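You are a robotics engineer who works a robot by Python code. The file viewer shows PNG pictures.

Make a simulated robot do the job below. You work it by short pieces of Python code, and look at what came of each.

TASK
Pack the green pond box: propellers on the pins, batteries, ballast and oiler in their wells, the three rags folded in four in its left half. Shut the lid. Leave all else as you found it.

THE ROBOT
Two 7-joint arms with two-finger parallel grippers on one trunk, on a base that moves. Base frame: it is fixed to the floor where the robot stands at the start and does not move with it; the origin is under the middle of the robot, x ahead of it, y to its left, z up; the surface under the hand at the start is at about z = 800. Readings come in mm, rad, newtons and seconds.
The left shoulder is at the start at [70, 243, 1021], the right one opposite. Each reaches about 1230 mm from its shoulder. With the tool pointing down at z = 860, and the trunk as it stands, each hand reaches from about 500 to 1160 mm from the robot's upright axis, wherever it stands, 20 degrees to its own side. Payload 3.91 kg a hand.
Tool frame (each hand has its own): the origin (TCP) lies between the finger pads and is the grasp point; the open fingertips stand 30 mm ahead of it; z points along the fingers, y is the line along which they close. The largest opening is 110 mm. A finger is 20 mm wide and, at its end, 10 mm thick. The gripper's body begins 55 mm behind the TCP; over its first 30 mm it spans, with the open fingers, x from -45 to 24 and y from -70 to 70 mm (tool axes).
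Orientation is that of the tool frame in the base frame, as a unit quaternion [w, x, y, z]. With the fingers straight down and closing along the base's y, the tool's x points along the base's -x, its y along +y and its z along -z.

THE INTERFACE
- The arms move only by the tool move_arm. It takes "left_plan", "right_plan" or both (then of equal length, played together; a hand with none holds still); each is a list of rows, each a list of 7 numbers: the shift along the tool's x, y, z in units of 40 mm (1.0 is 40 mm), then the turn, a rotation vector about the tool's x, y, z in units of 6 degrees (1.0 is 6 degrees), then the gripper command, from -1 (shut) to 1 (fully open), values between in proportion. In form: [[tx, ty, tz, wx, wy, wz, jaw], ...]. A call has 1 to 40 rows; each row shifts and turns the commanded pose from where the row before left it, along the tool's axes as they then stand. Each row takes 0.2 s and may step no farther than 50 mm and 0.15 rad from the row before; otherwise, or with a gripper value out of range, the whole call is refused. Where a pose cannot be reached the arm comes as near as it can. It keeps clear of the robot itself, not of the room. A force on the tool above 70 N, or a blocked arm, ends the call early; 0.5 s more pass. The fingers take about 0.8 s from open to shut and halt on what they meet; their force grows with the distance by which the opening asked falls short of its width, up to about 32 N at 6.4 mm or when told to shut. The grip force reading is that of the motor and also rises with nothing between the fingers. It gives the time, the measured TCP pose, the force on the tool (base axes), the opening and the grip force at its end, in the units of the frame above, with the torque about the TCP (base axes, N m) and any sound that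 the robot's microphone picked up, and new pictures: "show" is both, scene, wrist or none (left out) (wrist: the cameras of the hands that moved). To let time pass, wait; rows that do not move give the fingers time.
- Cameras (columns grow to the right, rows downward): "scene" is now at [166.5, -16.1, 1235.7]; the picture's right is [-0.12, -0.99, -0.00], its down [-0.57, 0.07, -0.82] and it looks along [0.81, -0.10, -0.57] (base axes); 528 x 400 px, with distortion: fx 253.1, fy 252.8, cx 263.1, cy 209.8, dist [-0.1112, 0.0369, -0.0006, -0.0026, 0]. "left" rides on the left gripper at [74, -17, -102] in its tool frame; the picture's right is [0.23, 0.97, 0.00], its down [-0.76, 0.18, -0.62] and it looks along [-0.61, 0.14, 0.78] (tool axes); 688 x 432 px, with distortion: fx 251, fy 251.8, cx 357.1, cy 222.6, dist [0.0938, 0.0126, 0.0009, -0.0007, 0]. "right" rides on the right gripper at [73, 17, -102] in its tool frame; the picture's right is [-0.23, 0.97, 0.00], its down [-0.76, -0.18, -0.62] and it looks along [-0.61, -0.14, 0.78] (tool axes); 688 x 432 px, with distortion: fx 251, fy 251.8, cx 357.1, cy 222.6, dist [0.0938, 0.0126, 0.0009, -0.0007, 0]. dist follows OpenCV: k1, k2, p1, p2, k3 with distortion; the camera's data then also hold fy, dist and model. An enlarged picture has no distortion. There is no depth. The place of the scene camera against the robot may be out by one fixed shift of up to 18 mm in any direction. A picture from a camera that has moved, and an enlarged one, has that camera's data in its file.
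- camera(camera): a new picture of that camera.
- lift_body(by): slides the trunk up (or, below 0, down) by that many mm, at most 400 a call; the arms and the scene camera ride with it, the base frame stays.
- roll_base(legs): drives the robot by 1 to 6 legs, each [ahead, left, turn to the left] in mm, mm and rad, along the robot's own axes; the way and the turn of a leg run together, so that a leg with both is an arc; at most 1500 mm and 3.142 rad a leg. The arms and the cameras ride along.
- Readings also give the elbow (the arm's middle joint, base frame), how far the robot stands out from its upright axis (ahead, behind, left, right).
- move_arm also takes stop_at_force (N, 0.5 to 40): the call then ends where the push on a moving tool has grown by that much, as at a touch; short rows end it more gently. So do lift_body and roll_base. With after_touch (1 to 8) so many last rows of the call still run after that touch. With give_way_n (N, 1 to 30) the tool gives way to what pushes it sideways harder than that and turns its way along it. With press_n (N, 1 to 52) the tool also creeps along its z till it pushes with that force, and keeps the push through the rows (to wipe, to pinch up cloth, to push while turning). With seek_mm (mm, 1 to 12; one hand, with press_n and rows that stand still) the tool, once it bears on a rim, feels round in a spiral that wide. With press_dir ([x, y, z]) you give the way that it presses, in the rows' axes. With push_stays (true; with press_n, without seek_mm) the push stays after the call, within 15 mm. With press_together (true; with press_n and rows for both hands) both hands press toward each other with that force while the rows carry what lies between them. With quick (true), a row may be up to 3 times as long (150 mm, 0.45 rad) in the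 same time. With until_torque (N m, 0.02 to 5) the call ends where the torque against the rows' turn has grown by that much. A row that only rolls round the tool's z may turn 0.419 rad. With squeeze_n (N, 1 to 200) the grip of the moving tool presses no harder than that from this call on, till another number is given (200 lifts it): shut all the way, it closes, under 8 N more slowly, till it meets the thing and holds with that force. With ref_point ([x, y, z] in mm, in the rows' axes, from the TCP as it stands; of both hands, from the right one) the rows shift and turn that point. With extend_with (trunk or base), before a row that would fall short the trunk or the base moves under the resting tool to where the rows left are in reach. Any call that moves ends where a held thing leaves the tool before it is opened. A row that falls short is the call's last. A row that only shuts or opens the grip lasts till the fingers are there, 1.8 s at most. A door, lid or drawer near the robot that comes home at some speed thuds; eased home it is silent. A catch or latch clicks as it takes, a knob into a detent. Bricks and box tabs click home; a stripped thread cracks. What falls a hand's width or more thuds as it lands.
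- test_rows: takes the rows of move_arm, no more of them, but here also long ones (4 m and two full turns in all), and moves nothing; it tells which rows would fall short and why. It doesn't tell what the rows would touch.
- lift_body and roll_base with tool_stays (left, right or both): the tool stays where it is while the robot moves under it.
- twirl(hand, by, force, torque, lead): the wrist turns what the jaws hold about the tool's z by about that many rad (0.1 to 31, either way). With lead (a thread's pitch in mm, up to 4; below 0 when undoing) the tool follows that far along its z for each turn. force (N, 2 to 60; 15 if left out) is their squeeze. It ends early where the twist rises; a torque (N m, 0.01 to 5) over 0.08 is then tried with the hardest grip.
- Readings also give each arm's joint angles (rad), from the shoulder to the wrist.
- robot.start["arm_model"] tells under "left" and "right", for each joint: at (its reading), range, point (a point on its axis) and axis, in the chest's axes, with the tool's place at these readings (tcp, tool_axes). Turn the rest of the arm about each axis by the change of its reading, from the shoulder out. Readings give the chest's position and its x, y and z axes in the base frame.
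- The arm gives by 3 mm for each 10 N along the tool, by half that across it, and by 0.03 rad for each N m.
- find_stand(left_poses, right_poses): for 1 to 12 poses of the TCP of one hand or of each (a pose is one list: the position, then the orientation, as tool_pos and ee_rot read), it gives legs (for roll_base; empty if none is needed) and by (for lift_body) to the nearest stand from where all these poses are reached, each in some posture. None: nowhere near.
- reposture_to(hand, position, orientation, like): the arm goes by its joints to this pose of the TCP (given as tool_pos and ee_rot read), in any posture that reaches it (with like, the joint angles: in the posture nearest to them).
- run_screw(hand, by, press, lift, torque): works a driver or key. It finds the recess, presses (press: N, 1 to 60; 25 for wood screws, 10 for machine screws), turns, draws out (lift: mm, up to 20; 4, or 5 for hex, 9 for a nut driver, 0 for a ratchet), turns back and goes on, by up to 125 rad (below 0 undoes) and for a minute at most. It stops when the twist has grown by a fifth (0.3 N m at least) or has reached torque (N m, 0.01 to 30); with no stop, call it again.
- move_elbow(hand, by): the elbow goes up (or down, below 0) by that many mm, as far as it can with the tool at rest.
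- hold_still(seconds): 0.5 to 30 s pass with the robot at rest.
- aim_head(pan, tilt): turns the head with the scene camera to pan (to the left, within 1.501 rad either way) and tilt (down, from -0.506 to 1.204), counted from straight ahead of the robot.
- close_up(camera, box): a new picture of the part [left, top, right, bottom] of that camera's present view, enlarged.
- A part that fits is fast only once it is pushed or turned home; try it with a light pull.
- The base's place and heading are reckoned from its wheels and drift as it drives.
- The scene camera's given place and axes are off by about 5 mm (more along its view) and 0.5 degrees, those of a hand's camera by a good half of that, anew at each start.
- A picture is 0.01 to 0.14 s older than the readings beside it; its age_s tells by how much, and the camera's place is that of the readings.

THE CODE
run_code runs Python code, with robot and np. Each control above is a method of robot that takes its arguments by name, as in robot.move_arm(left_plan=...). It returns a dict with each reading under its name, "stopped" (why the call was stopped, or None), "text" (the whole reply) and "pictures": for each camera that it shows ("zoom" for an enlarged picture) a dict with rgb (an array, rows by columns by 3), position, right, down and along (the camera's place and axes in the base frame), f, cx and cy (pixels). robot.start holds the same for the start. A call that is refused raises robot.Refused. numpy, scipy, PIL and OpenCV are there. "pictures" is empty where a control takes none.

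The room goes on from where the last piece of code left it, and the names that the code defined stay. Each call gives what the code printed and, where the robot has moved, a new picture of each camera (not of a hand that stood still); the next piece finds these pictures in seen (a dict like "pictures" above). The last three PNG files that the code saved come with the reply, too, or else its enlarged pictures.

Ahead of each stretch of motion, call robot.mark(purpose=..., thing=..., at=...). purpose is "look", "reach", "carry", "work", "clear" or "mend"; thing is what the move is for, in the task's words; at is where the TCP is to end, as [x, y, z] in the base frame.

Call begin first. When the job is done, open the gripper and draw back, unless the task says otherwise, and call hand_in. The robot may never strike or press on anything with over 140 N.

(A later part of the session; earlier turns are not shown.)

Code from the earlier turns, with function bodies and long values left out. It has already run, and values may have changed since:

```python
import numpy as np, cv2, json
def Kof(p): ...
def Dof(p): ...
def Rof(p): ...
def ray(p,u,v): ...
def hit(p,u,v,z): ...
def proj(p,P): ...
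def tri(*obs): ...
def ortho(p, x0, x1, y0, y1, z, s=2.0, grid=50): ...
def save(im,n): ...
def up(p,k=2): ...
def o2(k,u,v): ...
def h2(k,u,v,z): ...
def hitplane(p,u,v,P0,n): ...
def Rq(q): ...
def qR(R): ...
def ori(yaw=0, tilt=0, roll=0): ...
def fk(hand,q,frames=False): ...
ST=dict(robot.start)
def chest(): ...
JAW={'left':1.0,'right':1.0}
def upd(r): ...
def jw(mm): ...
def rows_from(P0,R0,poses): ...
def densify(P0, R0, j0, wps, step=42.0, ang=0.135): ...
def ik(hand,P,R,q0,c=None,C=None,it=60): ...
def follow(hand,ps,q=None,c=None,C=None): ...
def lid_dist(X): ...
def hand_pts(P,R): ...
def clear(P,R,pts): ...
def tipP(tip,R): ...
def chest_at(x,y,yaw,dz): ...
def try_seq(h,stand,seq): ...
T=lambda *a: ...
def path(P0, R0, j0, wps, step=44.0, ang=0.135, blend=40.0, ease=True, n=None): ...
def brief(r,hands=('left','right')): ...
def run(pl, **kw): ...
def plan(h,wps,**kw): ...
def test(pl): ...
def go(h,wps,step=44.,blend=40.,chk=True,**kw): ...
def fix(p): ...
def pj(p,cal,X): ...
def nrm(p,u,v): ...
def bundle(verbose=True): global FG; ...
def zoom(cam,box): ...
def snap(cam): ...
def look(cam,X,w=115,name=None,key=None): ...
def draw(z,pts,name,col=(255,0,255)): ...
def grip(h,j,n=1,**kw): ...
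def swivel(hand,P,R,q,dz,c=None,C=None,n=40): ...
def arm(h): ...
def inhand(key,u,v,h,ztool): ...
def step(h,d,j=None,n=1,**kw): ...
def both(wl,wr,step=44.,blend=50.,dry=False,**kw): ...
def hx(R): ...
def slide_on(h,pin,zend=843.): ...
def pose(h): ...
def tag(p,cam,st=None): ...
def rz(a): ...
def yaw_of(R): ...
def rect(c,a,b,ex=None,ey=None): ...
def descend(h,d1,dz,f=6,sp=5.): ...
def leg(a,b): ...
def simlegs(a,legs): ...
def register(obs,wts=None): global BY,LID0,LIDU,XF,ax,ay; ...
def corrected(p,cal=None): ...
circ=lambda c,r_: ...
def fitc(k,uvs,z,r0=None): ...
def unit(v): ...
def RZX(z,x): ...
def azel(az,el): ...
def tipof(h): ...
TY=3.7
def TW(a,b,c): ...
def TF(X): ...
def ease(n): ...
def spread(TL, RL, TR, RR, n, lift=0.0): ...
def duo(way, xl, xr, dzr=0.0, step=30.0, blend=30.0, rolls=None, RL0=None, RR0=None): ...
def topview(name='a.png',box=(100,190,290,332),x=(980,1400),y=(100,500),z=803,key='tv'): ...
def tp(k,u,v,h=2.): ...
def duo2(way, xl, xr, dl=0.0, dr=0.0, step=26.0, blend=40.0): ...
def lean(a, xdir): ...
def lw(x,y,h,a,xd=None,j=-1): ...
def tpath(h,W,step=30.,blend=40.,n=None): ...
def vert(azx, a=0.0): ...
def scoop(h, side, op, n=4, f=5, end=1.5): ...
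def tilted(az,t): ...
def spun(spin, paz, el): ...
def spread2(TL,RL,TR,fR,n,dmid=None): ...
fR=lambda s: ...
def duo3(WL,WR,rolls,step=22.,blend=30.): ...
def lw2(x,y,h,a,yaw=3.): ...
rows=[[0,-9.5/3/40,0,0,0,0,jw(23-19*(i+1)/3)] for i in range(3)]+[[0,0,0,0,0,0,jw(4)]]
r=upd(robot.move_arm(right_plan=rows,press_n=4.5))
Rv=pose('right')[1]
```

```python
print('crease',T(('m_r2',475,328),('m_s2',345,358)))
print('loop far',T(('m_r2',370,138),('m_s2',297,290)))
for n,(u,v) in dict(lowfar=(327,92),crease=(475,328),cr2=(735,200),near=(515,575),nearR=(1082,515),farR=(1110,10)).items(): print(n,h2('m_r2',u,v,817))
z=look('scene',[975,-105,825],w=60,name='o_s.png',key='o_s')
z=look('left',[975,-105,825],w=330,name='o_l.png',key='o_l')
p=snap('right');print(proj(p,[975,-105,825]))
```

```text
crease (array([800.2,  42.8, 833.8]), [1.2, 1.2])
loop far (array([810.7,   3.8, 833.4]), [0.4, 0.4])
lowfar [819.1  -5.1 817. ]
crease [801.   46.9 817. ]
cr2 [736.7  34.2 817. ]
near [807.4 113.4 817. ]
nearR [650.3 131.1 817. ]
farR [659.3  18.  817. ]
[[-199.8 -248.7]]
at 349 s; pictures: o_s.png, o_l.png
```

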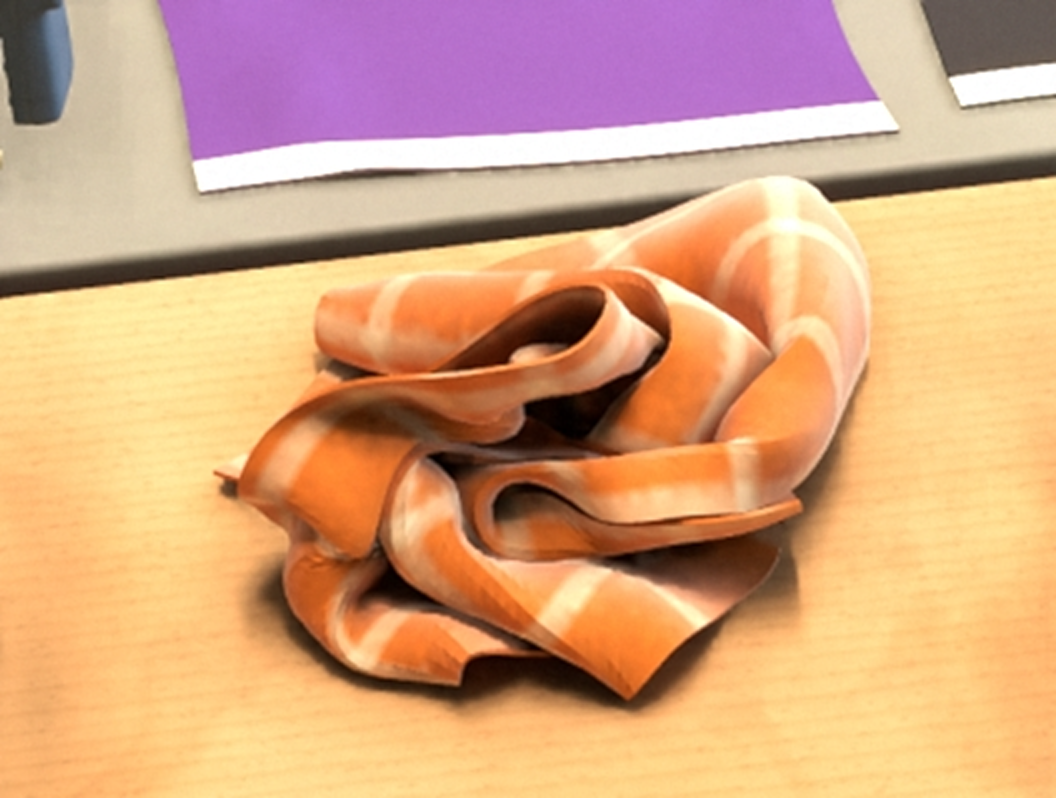

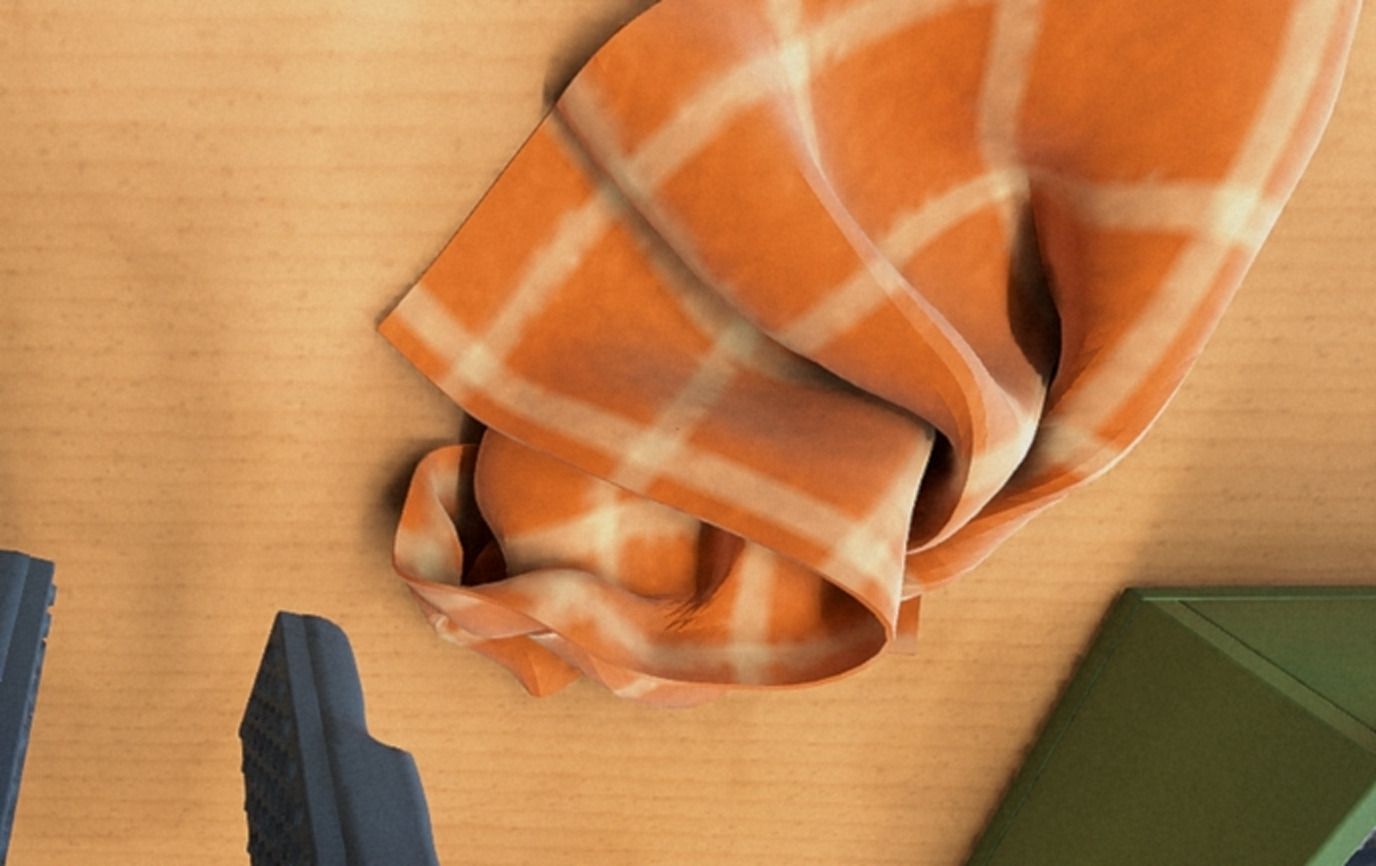

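```python
robot.mark(purpose='mend',thing='blue rag',at=[789,70,849])
Rm=vert(TY,-8)
print(Rm.as_matrix())
ps=tpath('right',[([789,72,862],Rm,jw(3)),([789,66,821],Rm,jw(3))],step=30,blend=15)
print(test({'right':ps}))
run({'right':ps})
print(tipof('right'))
z=look('right',[770,40,820],w=300,name='m_r.png',key='m_r3')
z=look('scene',[740,60,820],w=100,name='m_s.png',key='m_s3')
```

```text
[[ 1.   0.1  0. ]
 [ 0.1 -1.  -0.1]
 [ 0.   0.1 -1. ]]
15 rows: every row is in reach
True
t=352.4 stop=None
 right P=[788.4, 70.2, 850.9] open=2.7 grip=0.1 F=[0.0, -0.1, 0.9] q=[1.546, 0.892, -2.009, 1.778, -1.827, 1.042, -0.571] elbow=[431.0, 383.0, 1268.0] right joints allow a turn about the tool's z of: [3.665, -2.443]
[788.9  66.3 821.2]
at 352 s; pictures: scene, right, m_r.png, m_s.png
```

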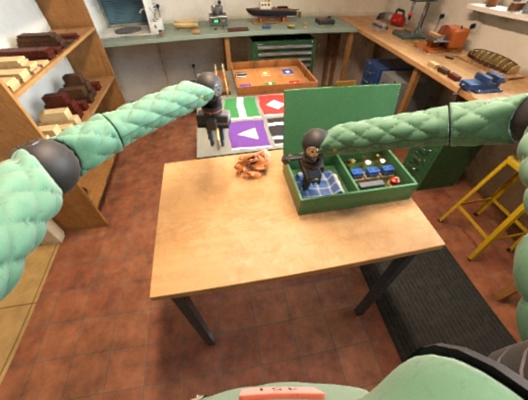

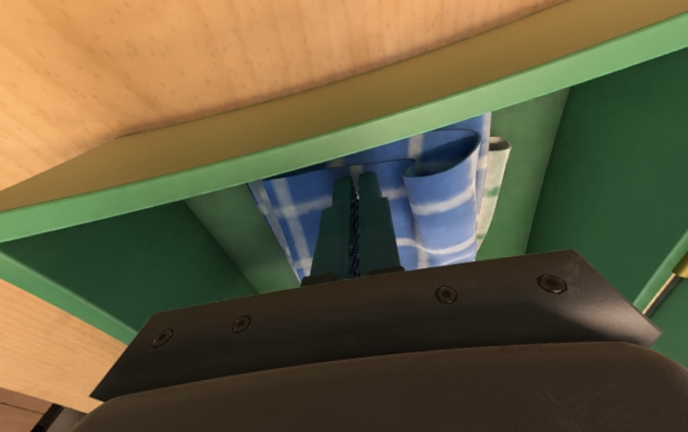

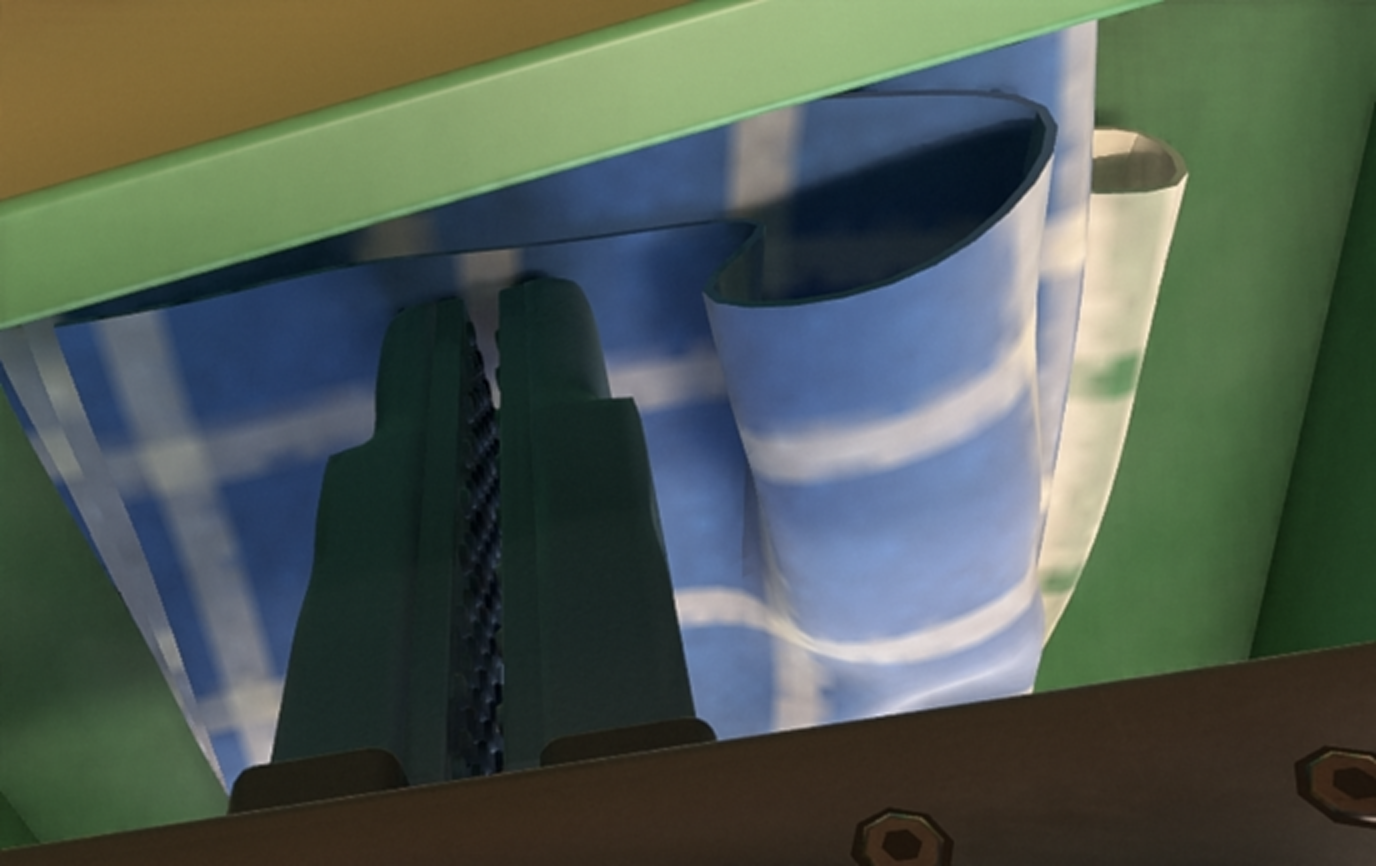

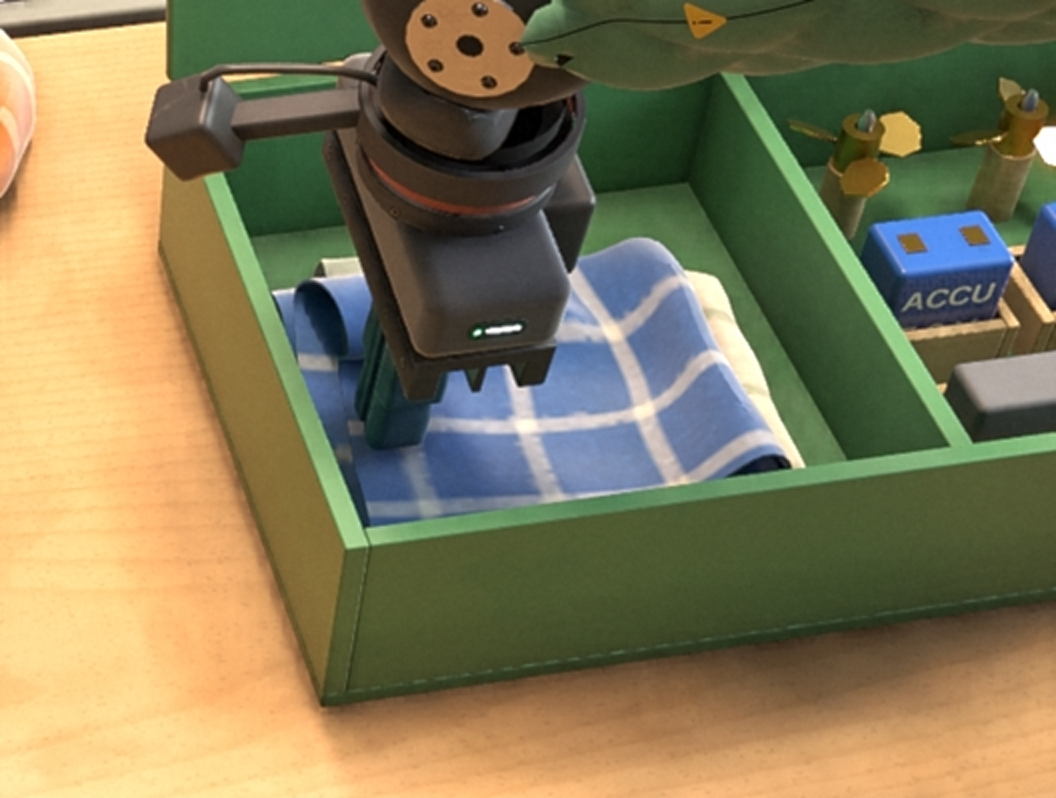

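```python
robot.mark(purpose='mend',thing='blue rag',at=[789,52,850])
n=4;op=43
rows=[[0,0,0,0,0,0,jw(3)]]*2+[[0,(op-3)/2/n/40,0,0,0,0,jw(3+(op-3)*(i+1)/n)] for i in range(n)]
r=upd(robot.move_arm(right_plan=rows,press_n=3.5));JAW['right']=jw(op);brief(r,['right'])
print(tipof('right'))
z=look('right',[770,30,820],w=330,name='m_r.png',key='m_r3')
z=look('scene',[740,60,820],w=100,name='m_s.png',key='m_s3')
```

```text
t=354.0 stop=None
 right P=[789.9, 50.2, 851.4] open=42.9 grip=0.2 F=[-0.5, 0.9, 2.1] q=[1.539, 0.871, -1.995, 1.726, -1.799, 1.04, -0.606] elbow=[440.0, 375.0, 1265.0] right joints allow a turn about the tool's z of: [3.665, -2.269]
[790.5  46.3 821.7]
at 354 s; pictures: scene, right, m_r.png, m_s.png
```

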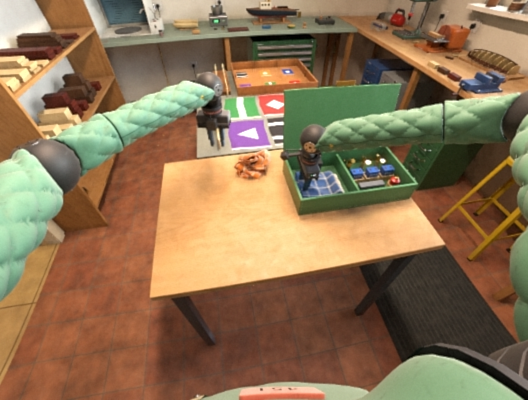

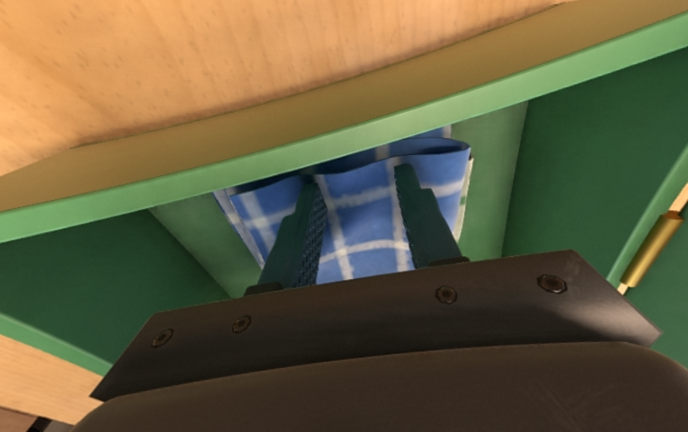

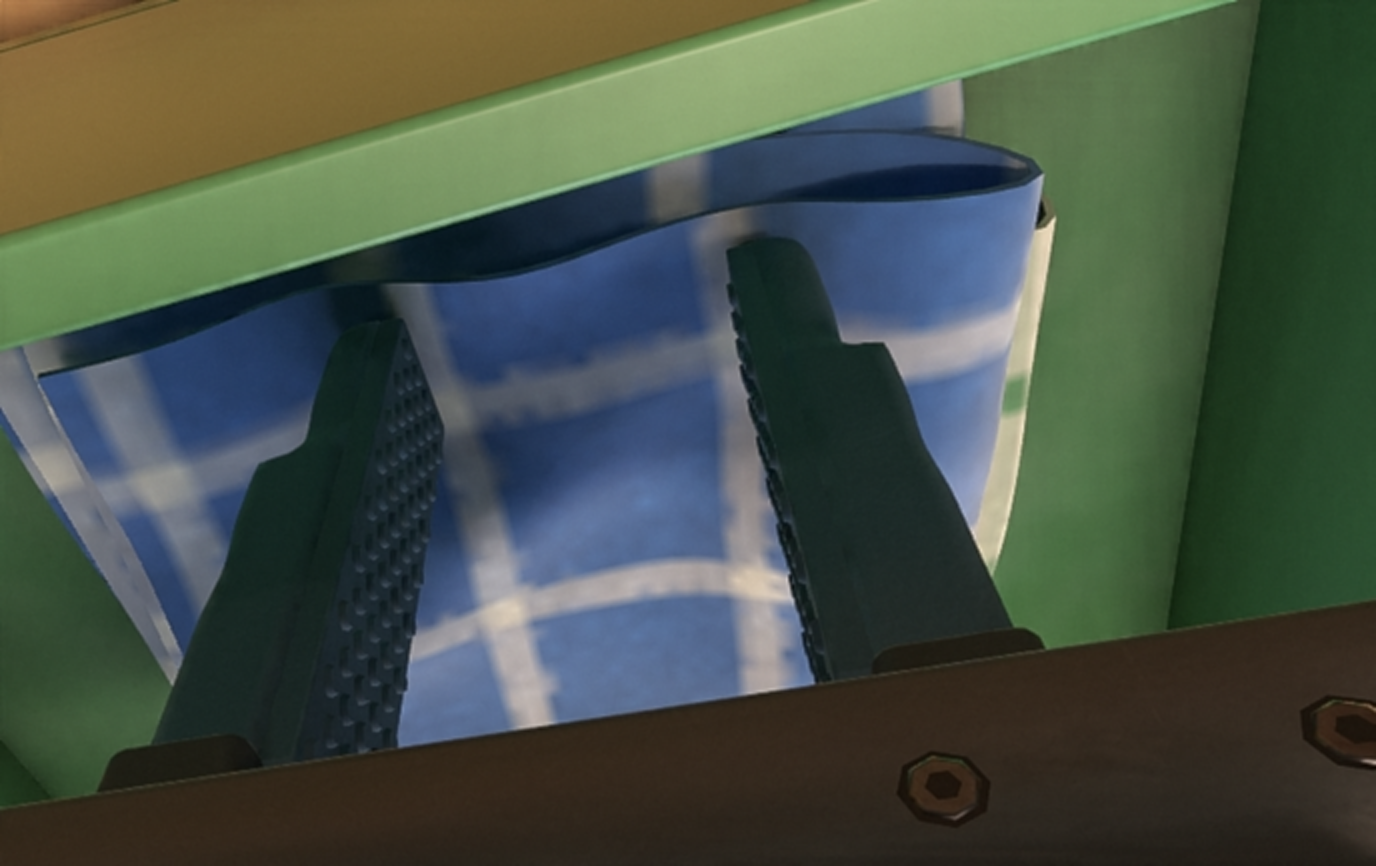

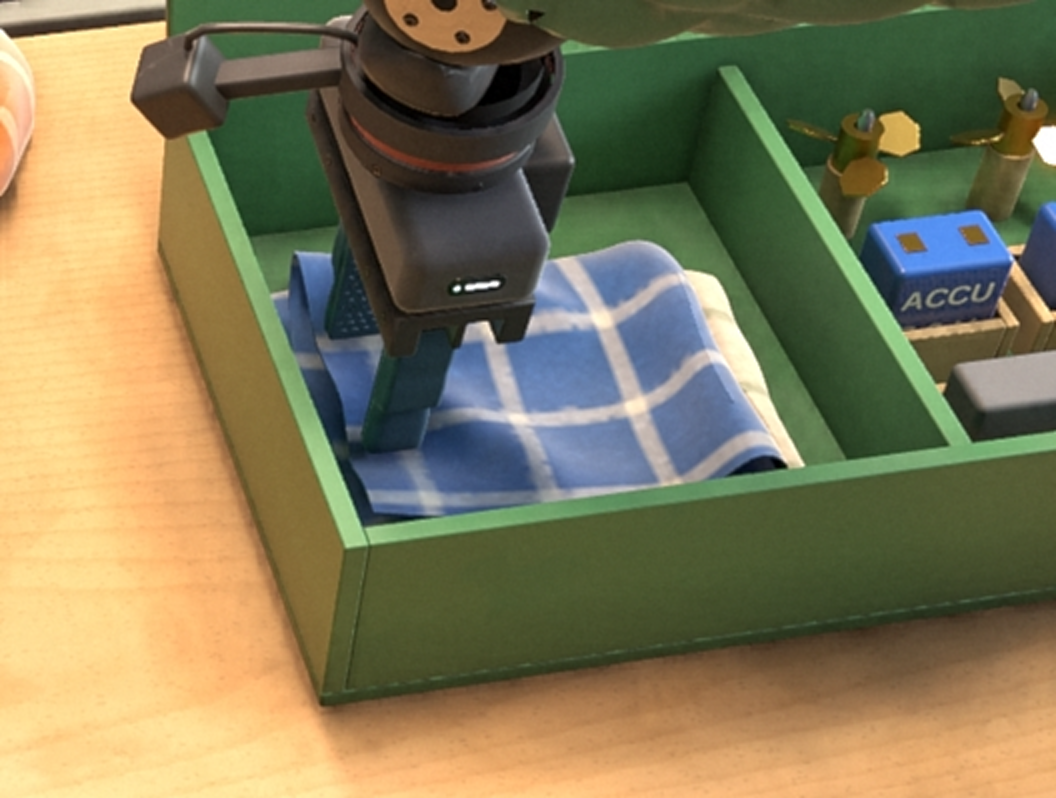

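```python
print(T(('o_s',800,505),('o_l',915,652)),T(('o_s',800,505),('o_l',918,600)),T(('o_s',780,550),('o_l',915,652)),T(('o_s',780,550),('o_l',918,600)))
print(T(('o_s',215,473),('o_l',378,328)))
print(T(('o_s',630,698),('o_l',540,695)))
print(T(('co3',848,515),('co2',328,313)))
```

```text
(array([916.3, -56.5, 829.1]), [1.0, 1.0]) (array([915.4, -65.8, 821. ]), [0.7, 0.7]) (array([917.4, -52.9, 823. ]), [6.0, 6.0]) (array([916.5, -62.4, 814.7]), [5.7, 5.7])
(array([1050. , -114.3,  804.2]), [0.6, 0.6])
(array([973. , -21.8, 798.9]), [13.9, 13.9])
(array([916.5, -58. , 826.6]), [0.9, 0.9])
at 354 s; pictures: none, as the robot has not moved
```

```python
R0=vert(0)
ps=tpath('right',[([791,50,905],pose('right')[1],jw(43)),([860,10,925],R0,jw(32)),([925,-45,895],R0,jw(24))],step=36,blend=35)
fo=follow('right',ps)
print([clear(P,R,f[2]) for (P,R,j),f in zip(ps,fo)])
print(min(np.linalg.norm(P-pose('left')[0]) for P,R,j in ps))
if test({'right':ps}):
    robot.mark(purpose='reach',thing='orange rag',at=[925,-45,925])
    run({'right':ps})
z=look('right',[945,-70,825],w=330,name='o_r.png',key='o_r')
z=look('scene',[740,60,820],w=100,name='m_s.png',key='m_s4')
```

```text
[(62, 99, 125), (69, 106, 132), (66, 102, 127), (46, 79, 98), (22, 54, 69), (-1, 43, 55), (25, 41, 51), (41, 46, 51)]
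181.6326237216212
8 rows: every row is in reach
t=356.1 stop=None
 right P=[925.5, -44.9, 924.0] open=25.4 grip=0.1 F=[0.2, -0.1, 0.6] q=[1.59, 0.578, -1.916, 1.428, -1.52, 1.237, -0.651] elbow=[574.0, 287.0, 1285.0] right joints allow a turn about the tool's z of: [3.665, -2.269]
at 356 s; pictures: scene, right, o_r.png, m_s.png
```

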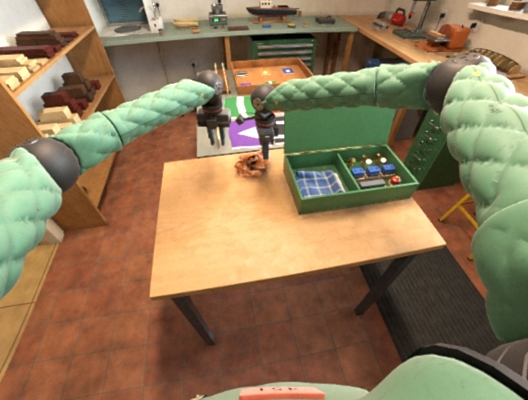

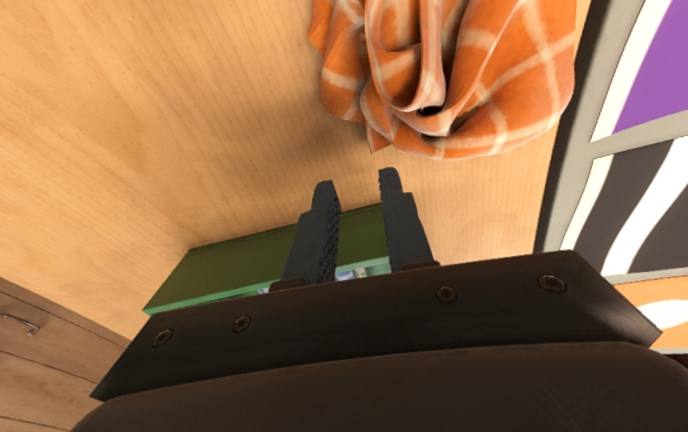

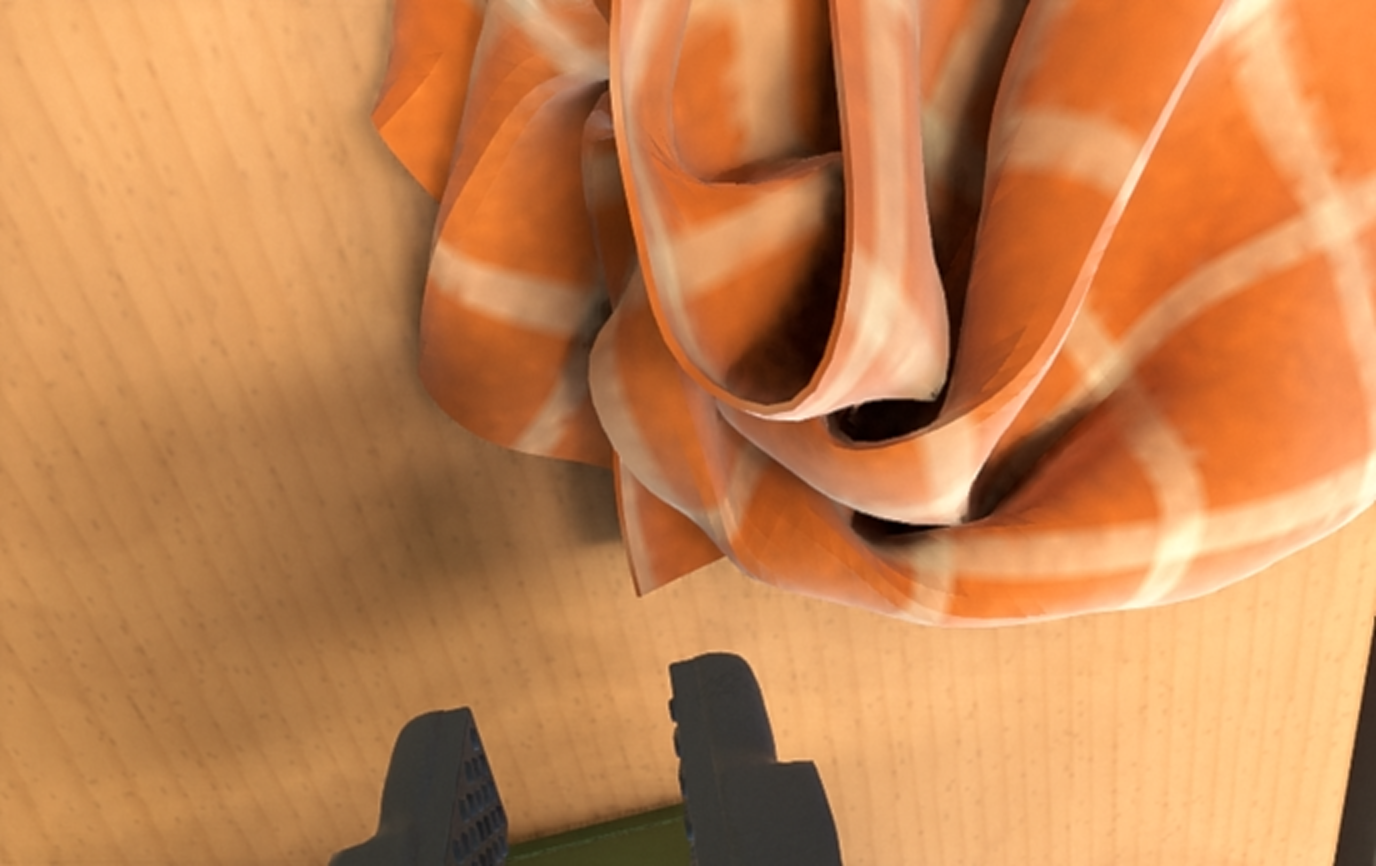

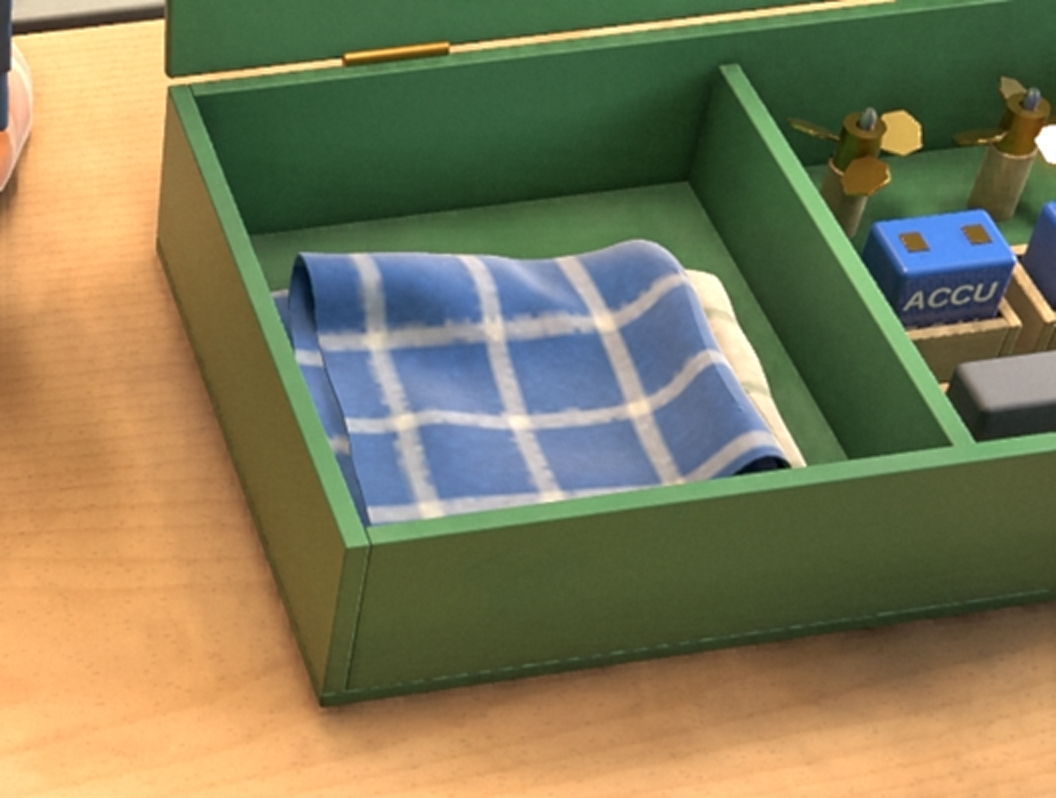

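```python
z=look('right',[925,-58,826],w=115,name='o_r.png',key='o_r2')
z=look('scene',[965,-75,825],w=44,name='o_s.png',key='o_s2')
z=look('left',[960,-60,826],w=130,name='o_l.png',key='o_l2')
print(T(('o_s',800,505),('o_r',640,597)),T(('o_l',915,652),('o_r',640,597)))
```

```text
(array([917.2, -54. , 830.6]), [0.2, 0.2]) (array([913.9, -54.5, 826.1]), [1.2, 1.2])
at 356 s; pictures: o_r.png, o_s.png, o_l.png
```

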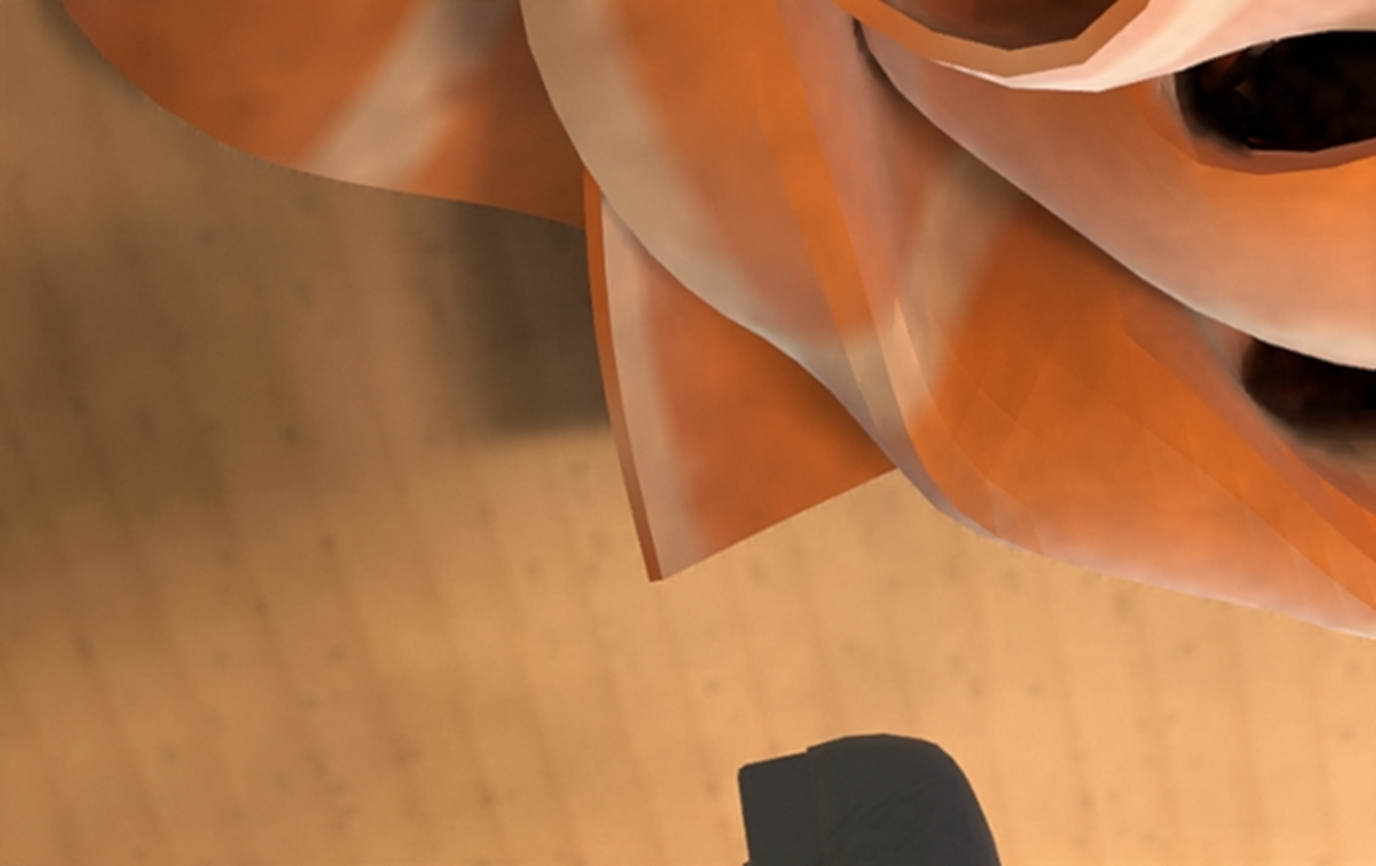

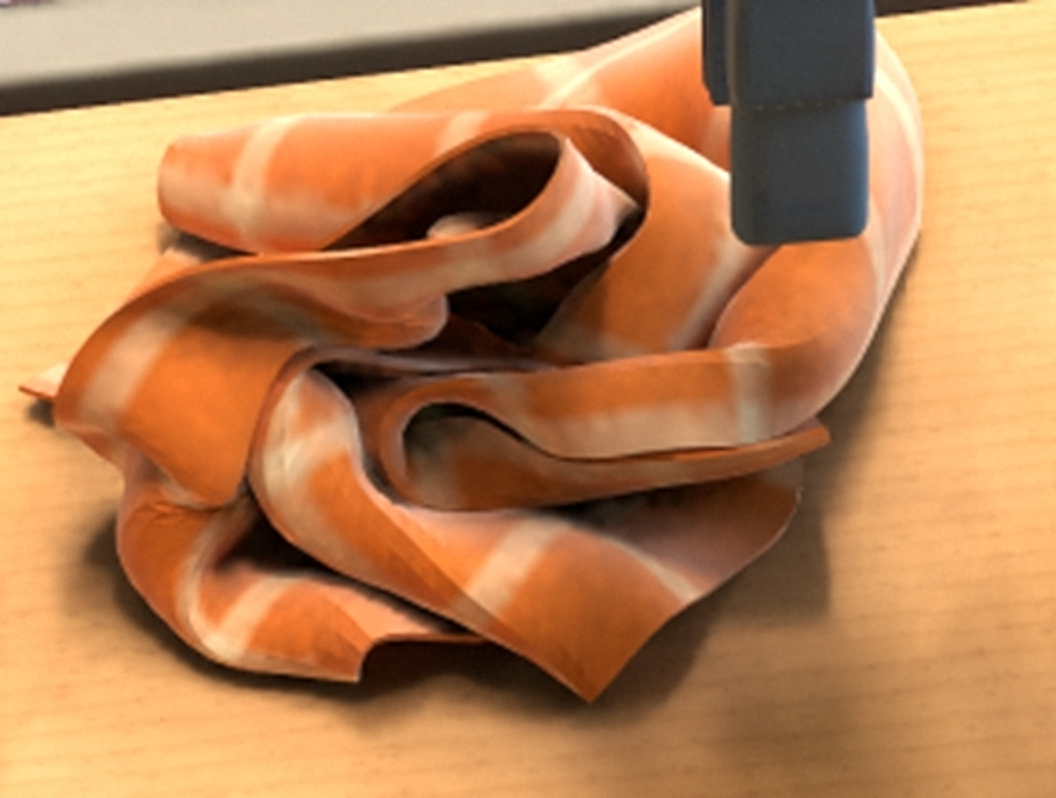

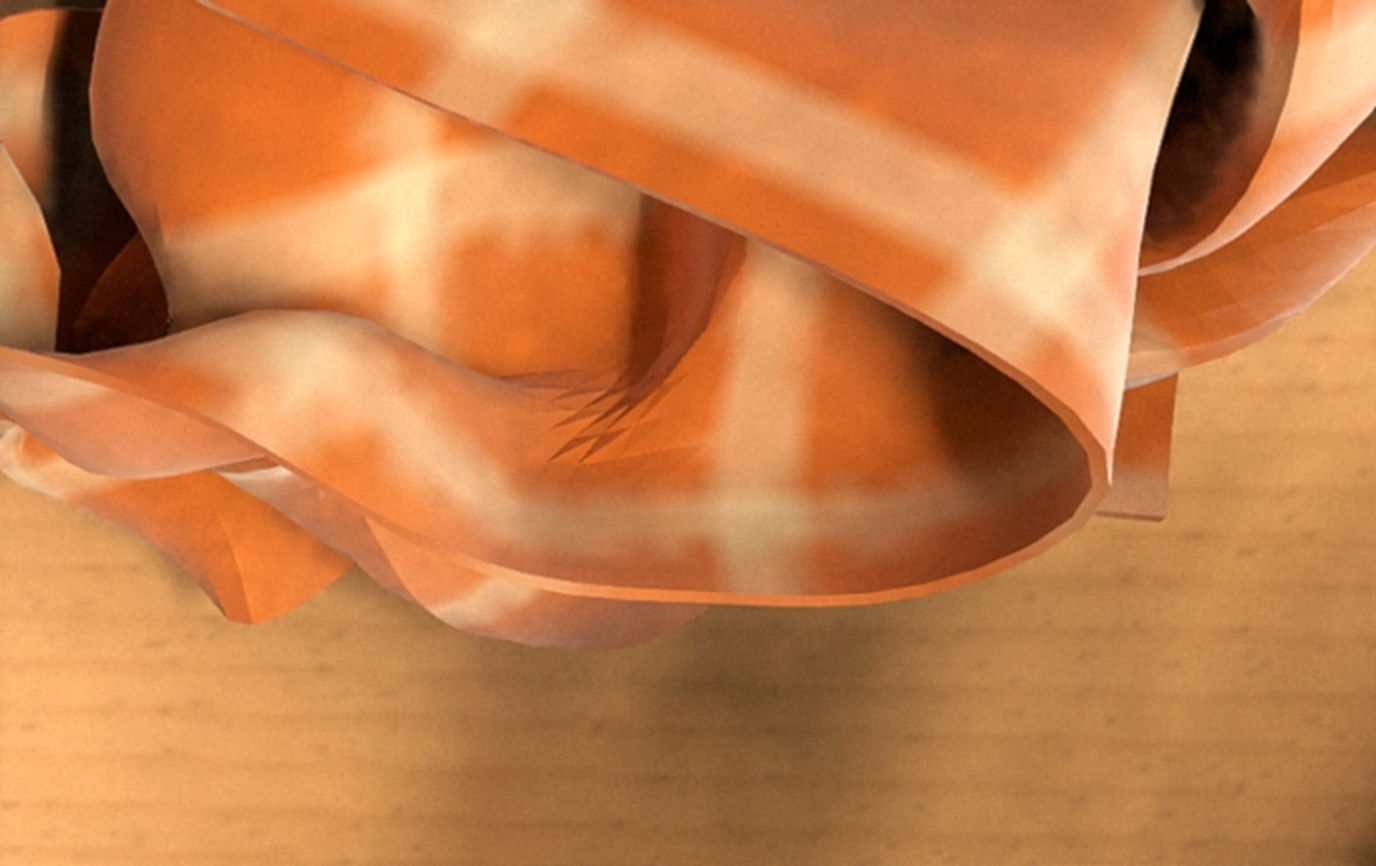

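```python
O3,e=T(('o_s2',828,438),('o_r2',655,580));print(O3,e)
print(T(('o_l2',1165,520),('o_r2',655,580)))
def pln(key,a,b):
    o,d1=o2(key,*a);_,d2=o2(key,*b);return o,unit(np.cross(d1,d2))
def line(k1,a1,b1,k2,a2,b2):
    o,n=pln(k2,a2,b2);return [hitplane(*o2(k1,*p),o,n) for p in (a1,b1)]
print('short',line('o_r2',(660,580),(895,470),'o_l2',(1165,520),(1178,375)))
print('long',line('o_r2',(655,580),(590,180),'o_s2',(828,435),(640,462)))
print('roll',T(('o_r2',880,330),('o_s2',748,352)),T(('o_r2',850,390),('o_s2',748,432)))
for p in [(540,80),(600,200),(790,355),(900,470),(1000,540),(1376,635)]: print(p,h2('o_r2',*p,835),h2('o_r2',*p,825))
```

```text
[917.  -53.8 830.1] [0.2, 0.2]
(array([914.9, -54.4, 828.3]), [1.2, 1.2])
Traceback (most recent call last):
  File "code185", line 7, in <module>
    print('short',line('o_r2',(660,580),(895,470),'o_l2',(1165,520),(1178,375)))
                  ~~~~^^^^^^^^^^^^^^^^^^^^^^^^^^^^^^^^^^^^^^^^^^^^^^^^^^^^^^^^^
  File "code185", line 6, in line
    o,n=pln(k2,a2,b2);return [hitplane(*o2(k1,*p),o,n) for p in (a1,b1)]
        ~~~^^^^^^^^^^
  File "code185", line 4, in pln
    o,d1=o2(key,*a);_,d2=o2(key,*b);return o,unit(np.cross(d1,d2))
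    ^^^^
ValueError: too many values to unpack (expected 2)
at 356 s; pictures: none, as the robot has not moved
```

```python
def pln(key,a,b):
    o,d1=ray(*o2(key,*a));_,d2=ray(*o2(key,*b));return o,unit(np.cross(d1,d2))
def line(k1,a1,b1,k2,a2,b2):
    o,n=pln(k2,a2,b2);return [hitplane(*o2(k1,*p),o,n) for p in (a1,b1)]
print('short',line('o_r2',(660,580),(895,470),'o_l2',(1165,520),(1178,375)))
print('long',line('o_r2',(655,580),(590,180),'o_s2',(828,435),(640,462)))
print('roll',T(('o_r2',880,330),('o_s2',748,352)),T(('o_r2',850,390),('o_s2',748,432)))
for p in [(540,80),(600,200),(790,355),(900,470),(1000,540),(1376,635)]: print(p,h2('o_r2',*p,835),h2('o_r2',*p,825))
```

```text
short [array([923.4, -54.7, 845.4]), array([919.8, -70.7, 827.9])]
long [array([917. , -53.8, 830.7]), array([942.5, -54.8, 827.8])]
roll (array([929.9, -71.1, 834.5]), [1.7, 1.7]) (array([926.4, -68.2, 822. ]), [2.7, 2.7])
(540, 80) [951.  -53.3 835. ] [948.3 -52.9 825. ]
(600, 200) [943.5 -55.3 835. ] [940.4 -55.  825. ]
(790, 355) [931.6 -65.  835. ] [927.8 -65.2 825. ]
(900, 470) [922.7 -70.7 835. ] [918.5 -71.2 825. ]
(1000, 540) [916.6 -76.3 835. ] [912.1 -77.2 825. ]
(1376, 635) [904.4 -99.8 835. ] [ 899.3 -101.9  825. ]
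at 356 s; pictures: none, as the robot has not moved
```

```python
import linecache
ks=sorted([int(k[4:]) for k in linecache.cache if k.startswith('code') and k[4:].isdigit()])
print(ks[0],ks[-1],len(ks))
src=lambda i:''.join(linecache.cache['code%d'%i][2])
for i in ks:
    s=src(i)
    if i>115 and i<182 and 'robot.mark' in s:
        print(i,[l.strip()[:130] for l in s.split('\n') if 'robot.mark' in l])
```

```text
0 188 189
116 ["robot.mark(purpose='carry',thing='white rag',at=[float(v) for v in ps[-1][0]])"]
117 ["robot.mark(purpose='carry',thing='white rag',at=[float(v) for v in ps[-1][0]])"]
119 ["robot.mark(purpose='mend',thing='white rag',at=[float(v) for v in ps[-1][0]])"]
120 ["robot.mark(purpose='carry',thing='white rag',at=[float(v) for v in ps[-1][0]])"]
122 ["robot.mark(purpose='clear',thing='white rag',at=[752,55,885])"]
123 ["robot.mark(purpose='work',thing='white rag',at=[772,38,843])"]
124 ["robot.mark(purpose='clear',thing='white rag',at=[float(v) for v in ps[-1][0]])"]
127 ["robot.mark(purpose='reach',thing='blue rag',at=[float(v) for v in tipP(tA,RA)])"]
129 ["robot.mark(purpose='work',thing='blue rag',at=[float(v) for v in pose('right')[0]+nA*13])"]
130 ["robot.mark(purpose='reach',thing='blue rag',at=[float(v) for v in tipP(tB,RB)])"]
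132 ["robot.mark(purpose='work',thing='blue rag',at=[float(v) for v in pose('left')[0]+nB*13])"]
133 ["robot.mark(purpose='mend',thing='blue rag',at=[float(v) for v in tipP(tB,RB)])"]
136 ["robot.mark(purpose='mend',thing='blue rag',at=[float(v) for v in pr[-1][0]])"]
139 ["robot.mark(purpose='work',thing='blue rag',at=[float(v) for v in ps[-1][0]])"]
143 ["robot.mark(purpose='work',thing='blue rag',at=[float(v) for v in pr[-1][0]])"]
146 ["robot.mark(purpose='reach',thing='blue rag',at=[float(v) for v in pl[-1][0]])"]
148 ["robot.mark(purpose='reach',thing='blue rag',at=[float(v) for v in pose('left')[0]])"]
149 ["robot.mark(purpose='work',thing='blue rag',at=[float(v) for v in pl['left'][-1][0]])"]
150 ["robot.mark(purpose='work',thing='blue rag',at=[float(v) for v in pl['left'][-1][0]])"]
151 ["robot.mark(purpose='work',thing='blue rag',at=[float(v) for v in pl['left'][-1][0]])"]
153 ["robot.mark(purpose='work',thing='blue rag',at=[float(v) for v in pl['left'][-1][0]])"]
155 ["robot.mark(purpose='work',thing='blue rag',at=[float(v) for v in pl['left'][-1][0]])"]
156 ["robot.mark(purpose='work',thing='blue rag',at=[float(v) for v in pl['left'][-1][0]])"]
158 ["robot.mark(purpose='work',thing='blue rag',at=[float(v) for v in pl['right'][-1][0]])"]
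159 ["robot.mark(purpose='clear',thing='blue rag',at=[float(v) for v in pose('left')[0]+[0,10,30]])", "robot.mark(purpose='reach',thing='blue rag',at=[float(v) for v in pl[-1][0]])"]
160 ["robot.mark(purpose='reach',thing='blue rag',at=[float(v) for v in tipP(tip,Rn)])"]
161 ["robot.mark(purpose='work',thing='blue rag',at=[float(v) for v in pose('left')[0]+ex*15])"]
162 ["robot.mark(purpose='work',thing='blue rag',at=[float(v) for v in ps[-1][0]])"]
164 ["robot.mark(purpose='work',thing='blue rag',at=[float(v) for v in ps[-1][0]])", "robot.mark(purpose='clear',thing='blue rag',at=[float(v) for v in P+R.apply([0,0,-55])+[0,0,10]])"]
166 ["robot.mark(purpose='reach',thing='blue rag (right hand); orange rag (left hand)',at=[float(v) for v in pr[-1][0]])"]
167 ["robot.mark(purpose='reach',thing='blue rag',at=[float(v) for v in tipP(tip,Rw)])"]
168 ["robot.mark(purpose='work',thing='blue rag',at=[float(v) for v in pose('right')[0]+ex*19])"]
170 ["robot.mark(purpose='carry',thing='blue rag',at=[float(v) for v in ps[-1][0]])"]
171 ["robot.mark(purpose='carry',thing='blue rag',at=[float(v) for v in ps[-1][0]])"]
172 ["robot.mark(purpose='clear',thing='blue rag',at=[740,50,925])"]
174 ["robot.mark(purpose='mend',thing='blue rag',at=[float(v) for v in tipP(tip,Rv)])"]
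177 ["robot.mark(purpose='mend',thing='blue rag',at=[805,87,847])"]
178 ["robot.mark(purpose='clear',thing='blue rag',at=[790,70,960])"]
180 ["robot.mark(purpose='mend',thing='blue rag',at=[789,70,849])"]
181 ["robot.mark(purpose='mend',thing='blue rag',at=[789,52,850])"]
at 356 s; pictures: none, as the robot has not moved
```

```python
RA=vert(0,-32);za=RA.apply([0,0,1]);ya=RA.apply([0,1,0])
hemP=np.array([919,-54.3,829.])
tA=hemP+za*16-ya*1
print(tA,za,ya)
ps=tpath('right',[(tA-za*50,vert(0,-26),jw(16)),(tA-za*24,RA,jw(15))],step=24,blend=15)
fo=follow('right',ps);cl=[clear(P,R,f[2]) for (P,R,j),f in zip(ps,fo)];print(cl)
if min(map(min,cl))>15 and test({'right':ps}):
    robot.mark(purpose='reach',thing='orange rag',at=[float(v) for v in tipP(tA,RA)])
    run({'right':ps})
z=look('right',[920,-56,828],w=150,name='o_r.png',key='o_r3')
z=look('scene',[935,-60,828],w=44,name='o_s.png',key='o_s3')
```

```text
[919.  -61.9 814.9] [ 0.  -0.5 -0.8] [ 0.  -0.8  0.5]
[(37, 50, 62), (33, 59, 79), (31, 68, 98), (32, 77, 117), (32, 78, 124), (31, 76, 124)]
6 rows: every row is in reach
t=358.3 stop=None
 right P=[918.0, -34.4, 860.5] open=16.4 grip=0.1 F=[-0.7, -0.4, 0.4] q=[1.524, 0.654, -2.011, 1.66, -2.302, 0.941, -0.108] elbow=[535.0, 308.0, 1258.0] right joints allow a turn about the tool's z of: [3.84, -3.142]
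at 358 s; pictures: scene, right, o_r.png, o_s.png
```

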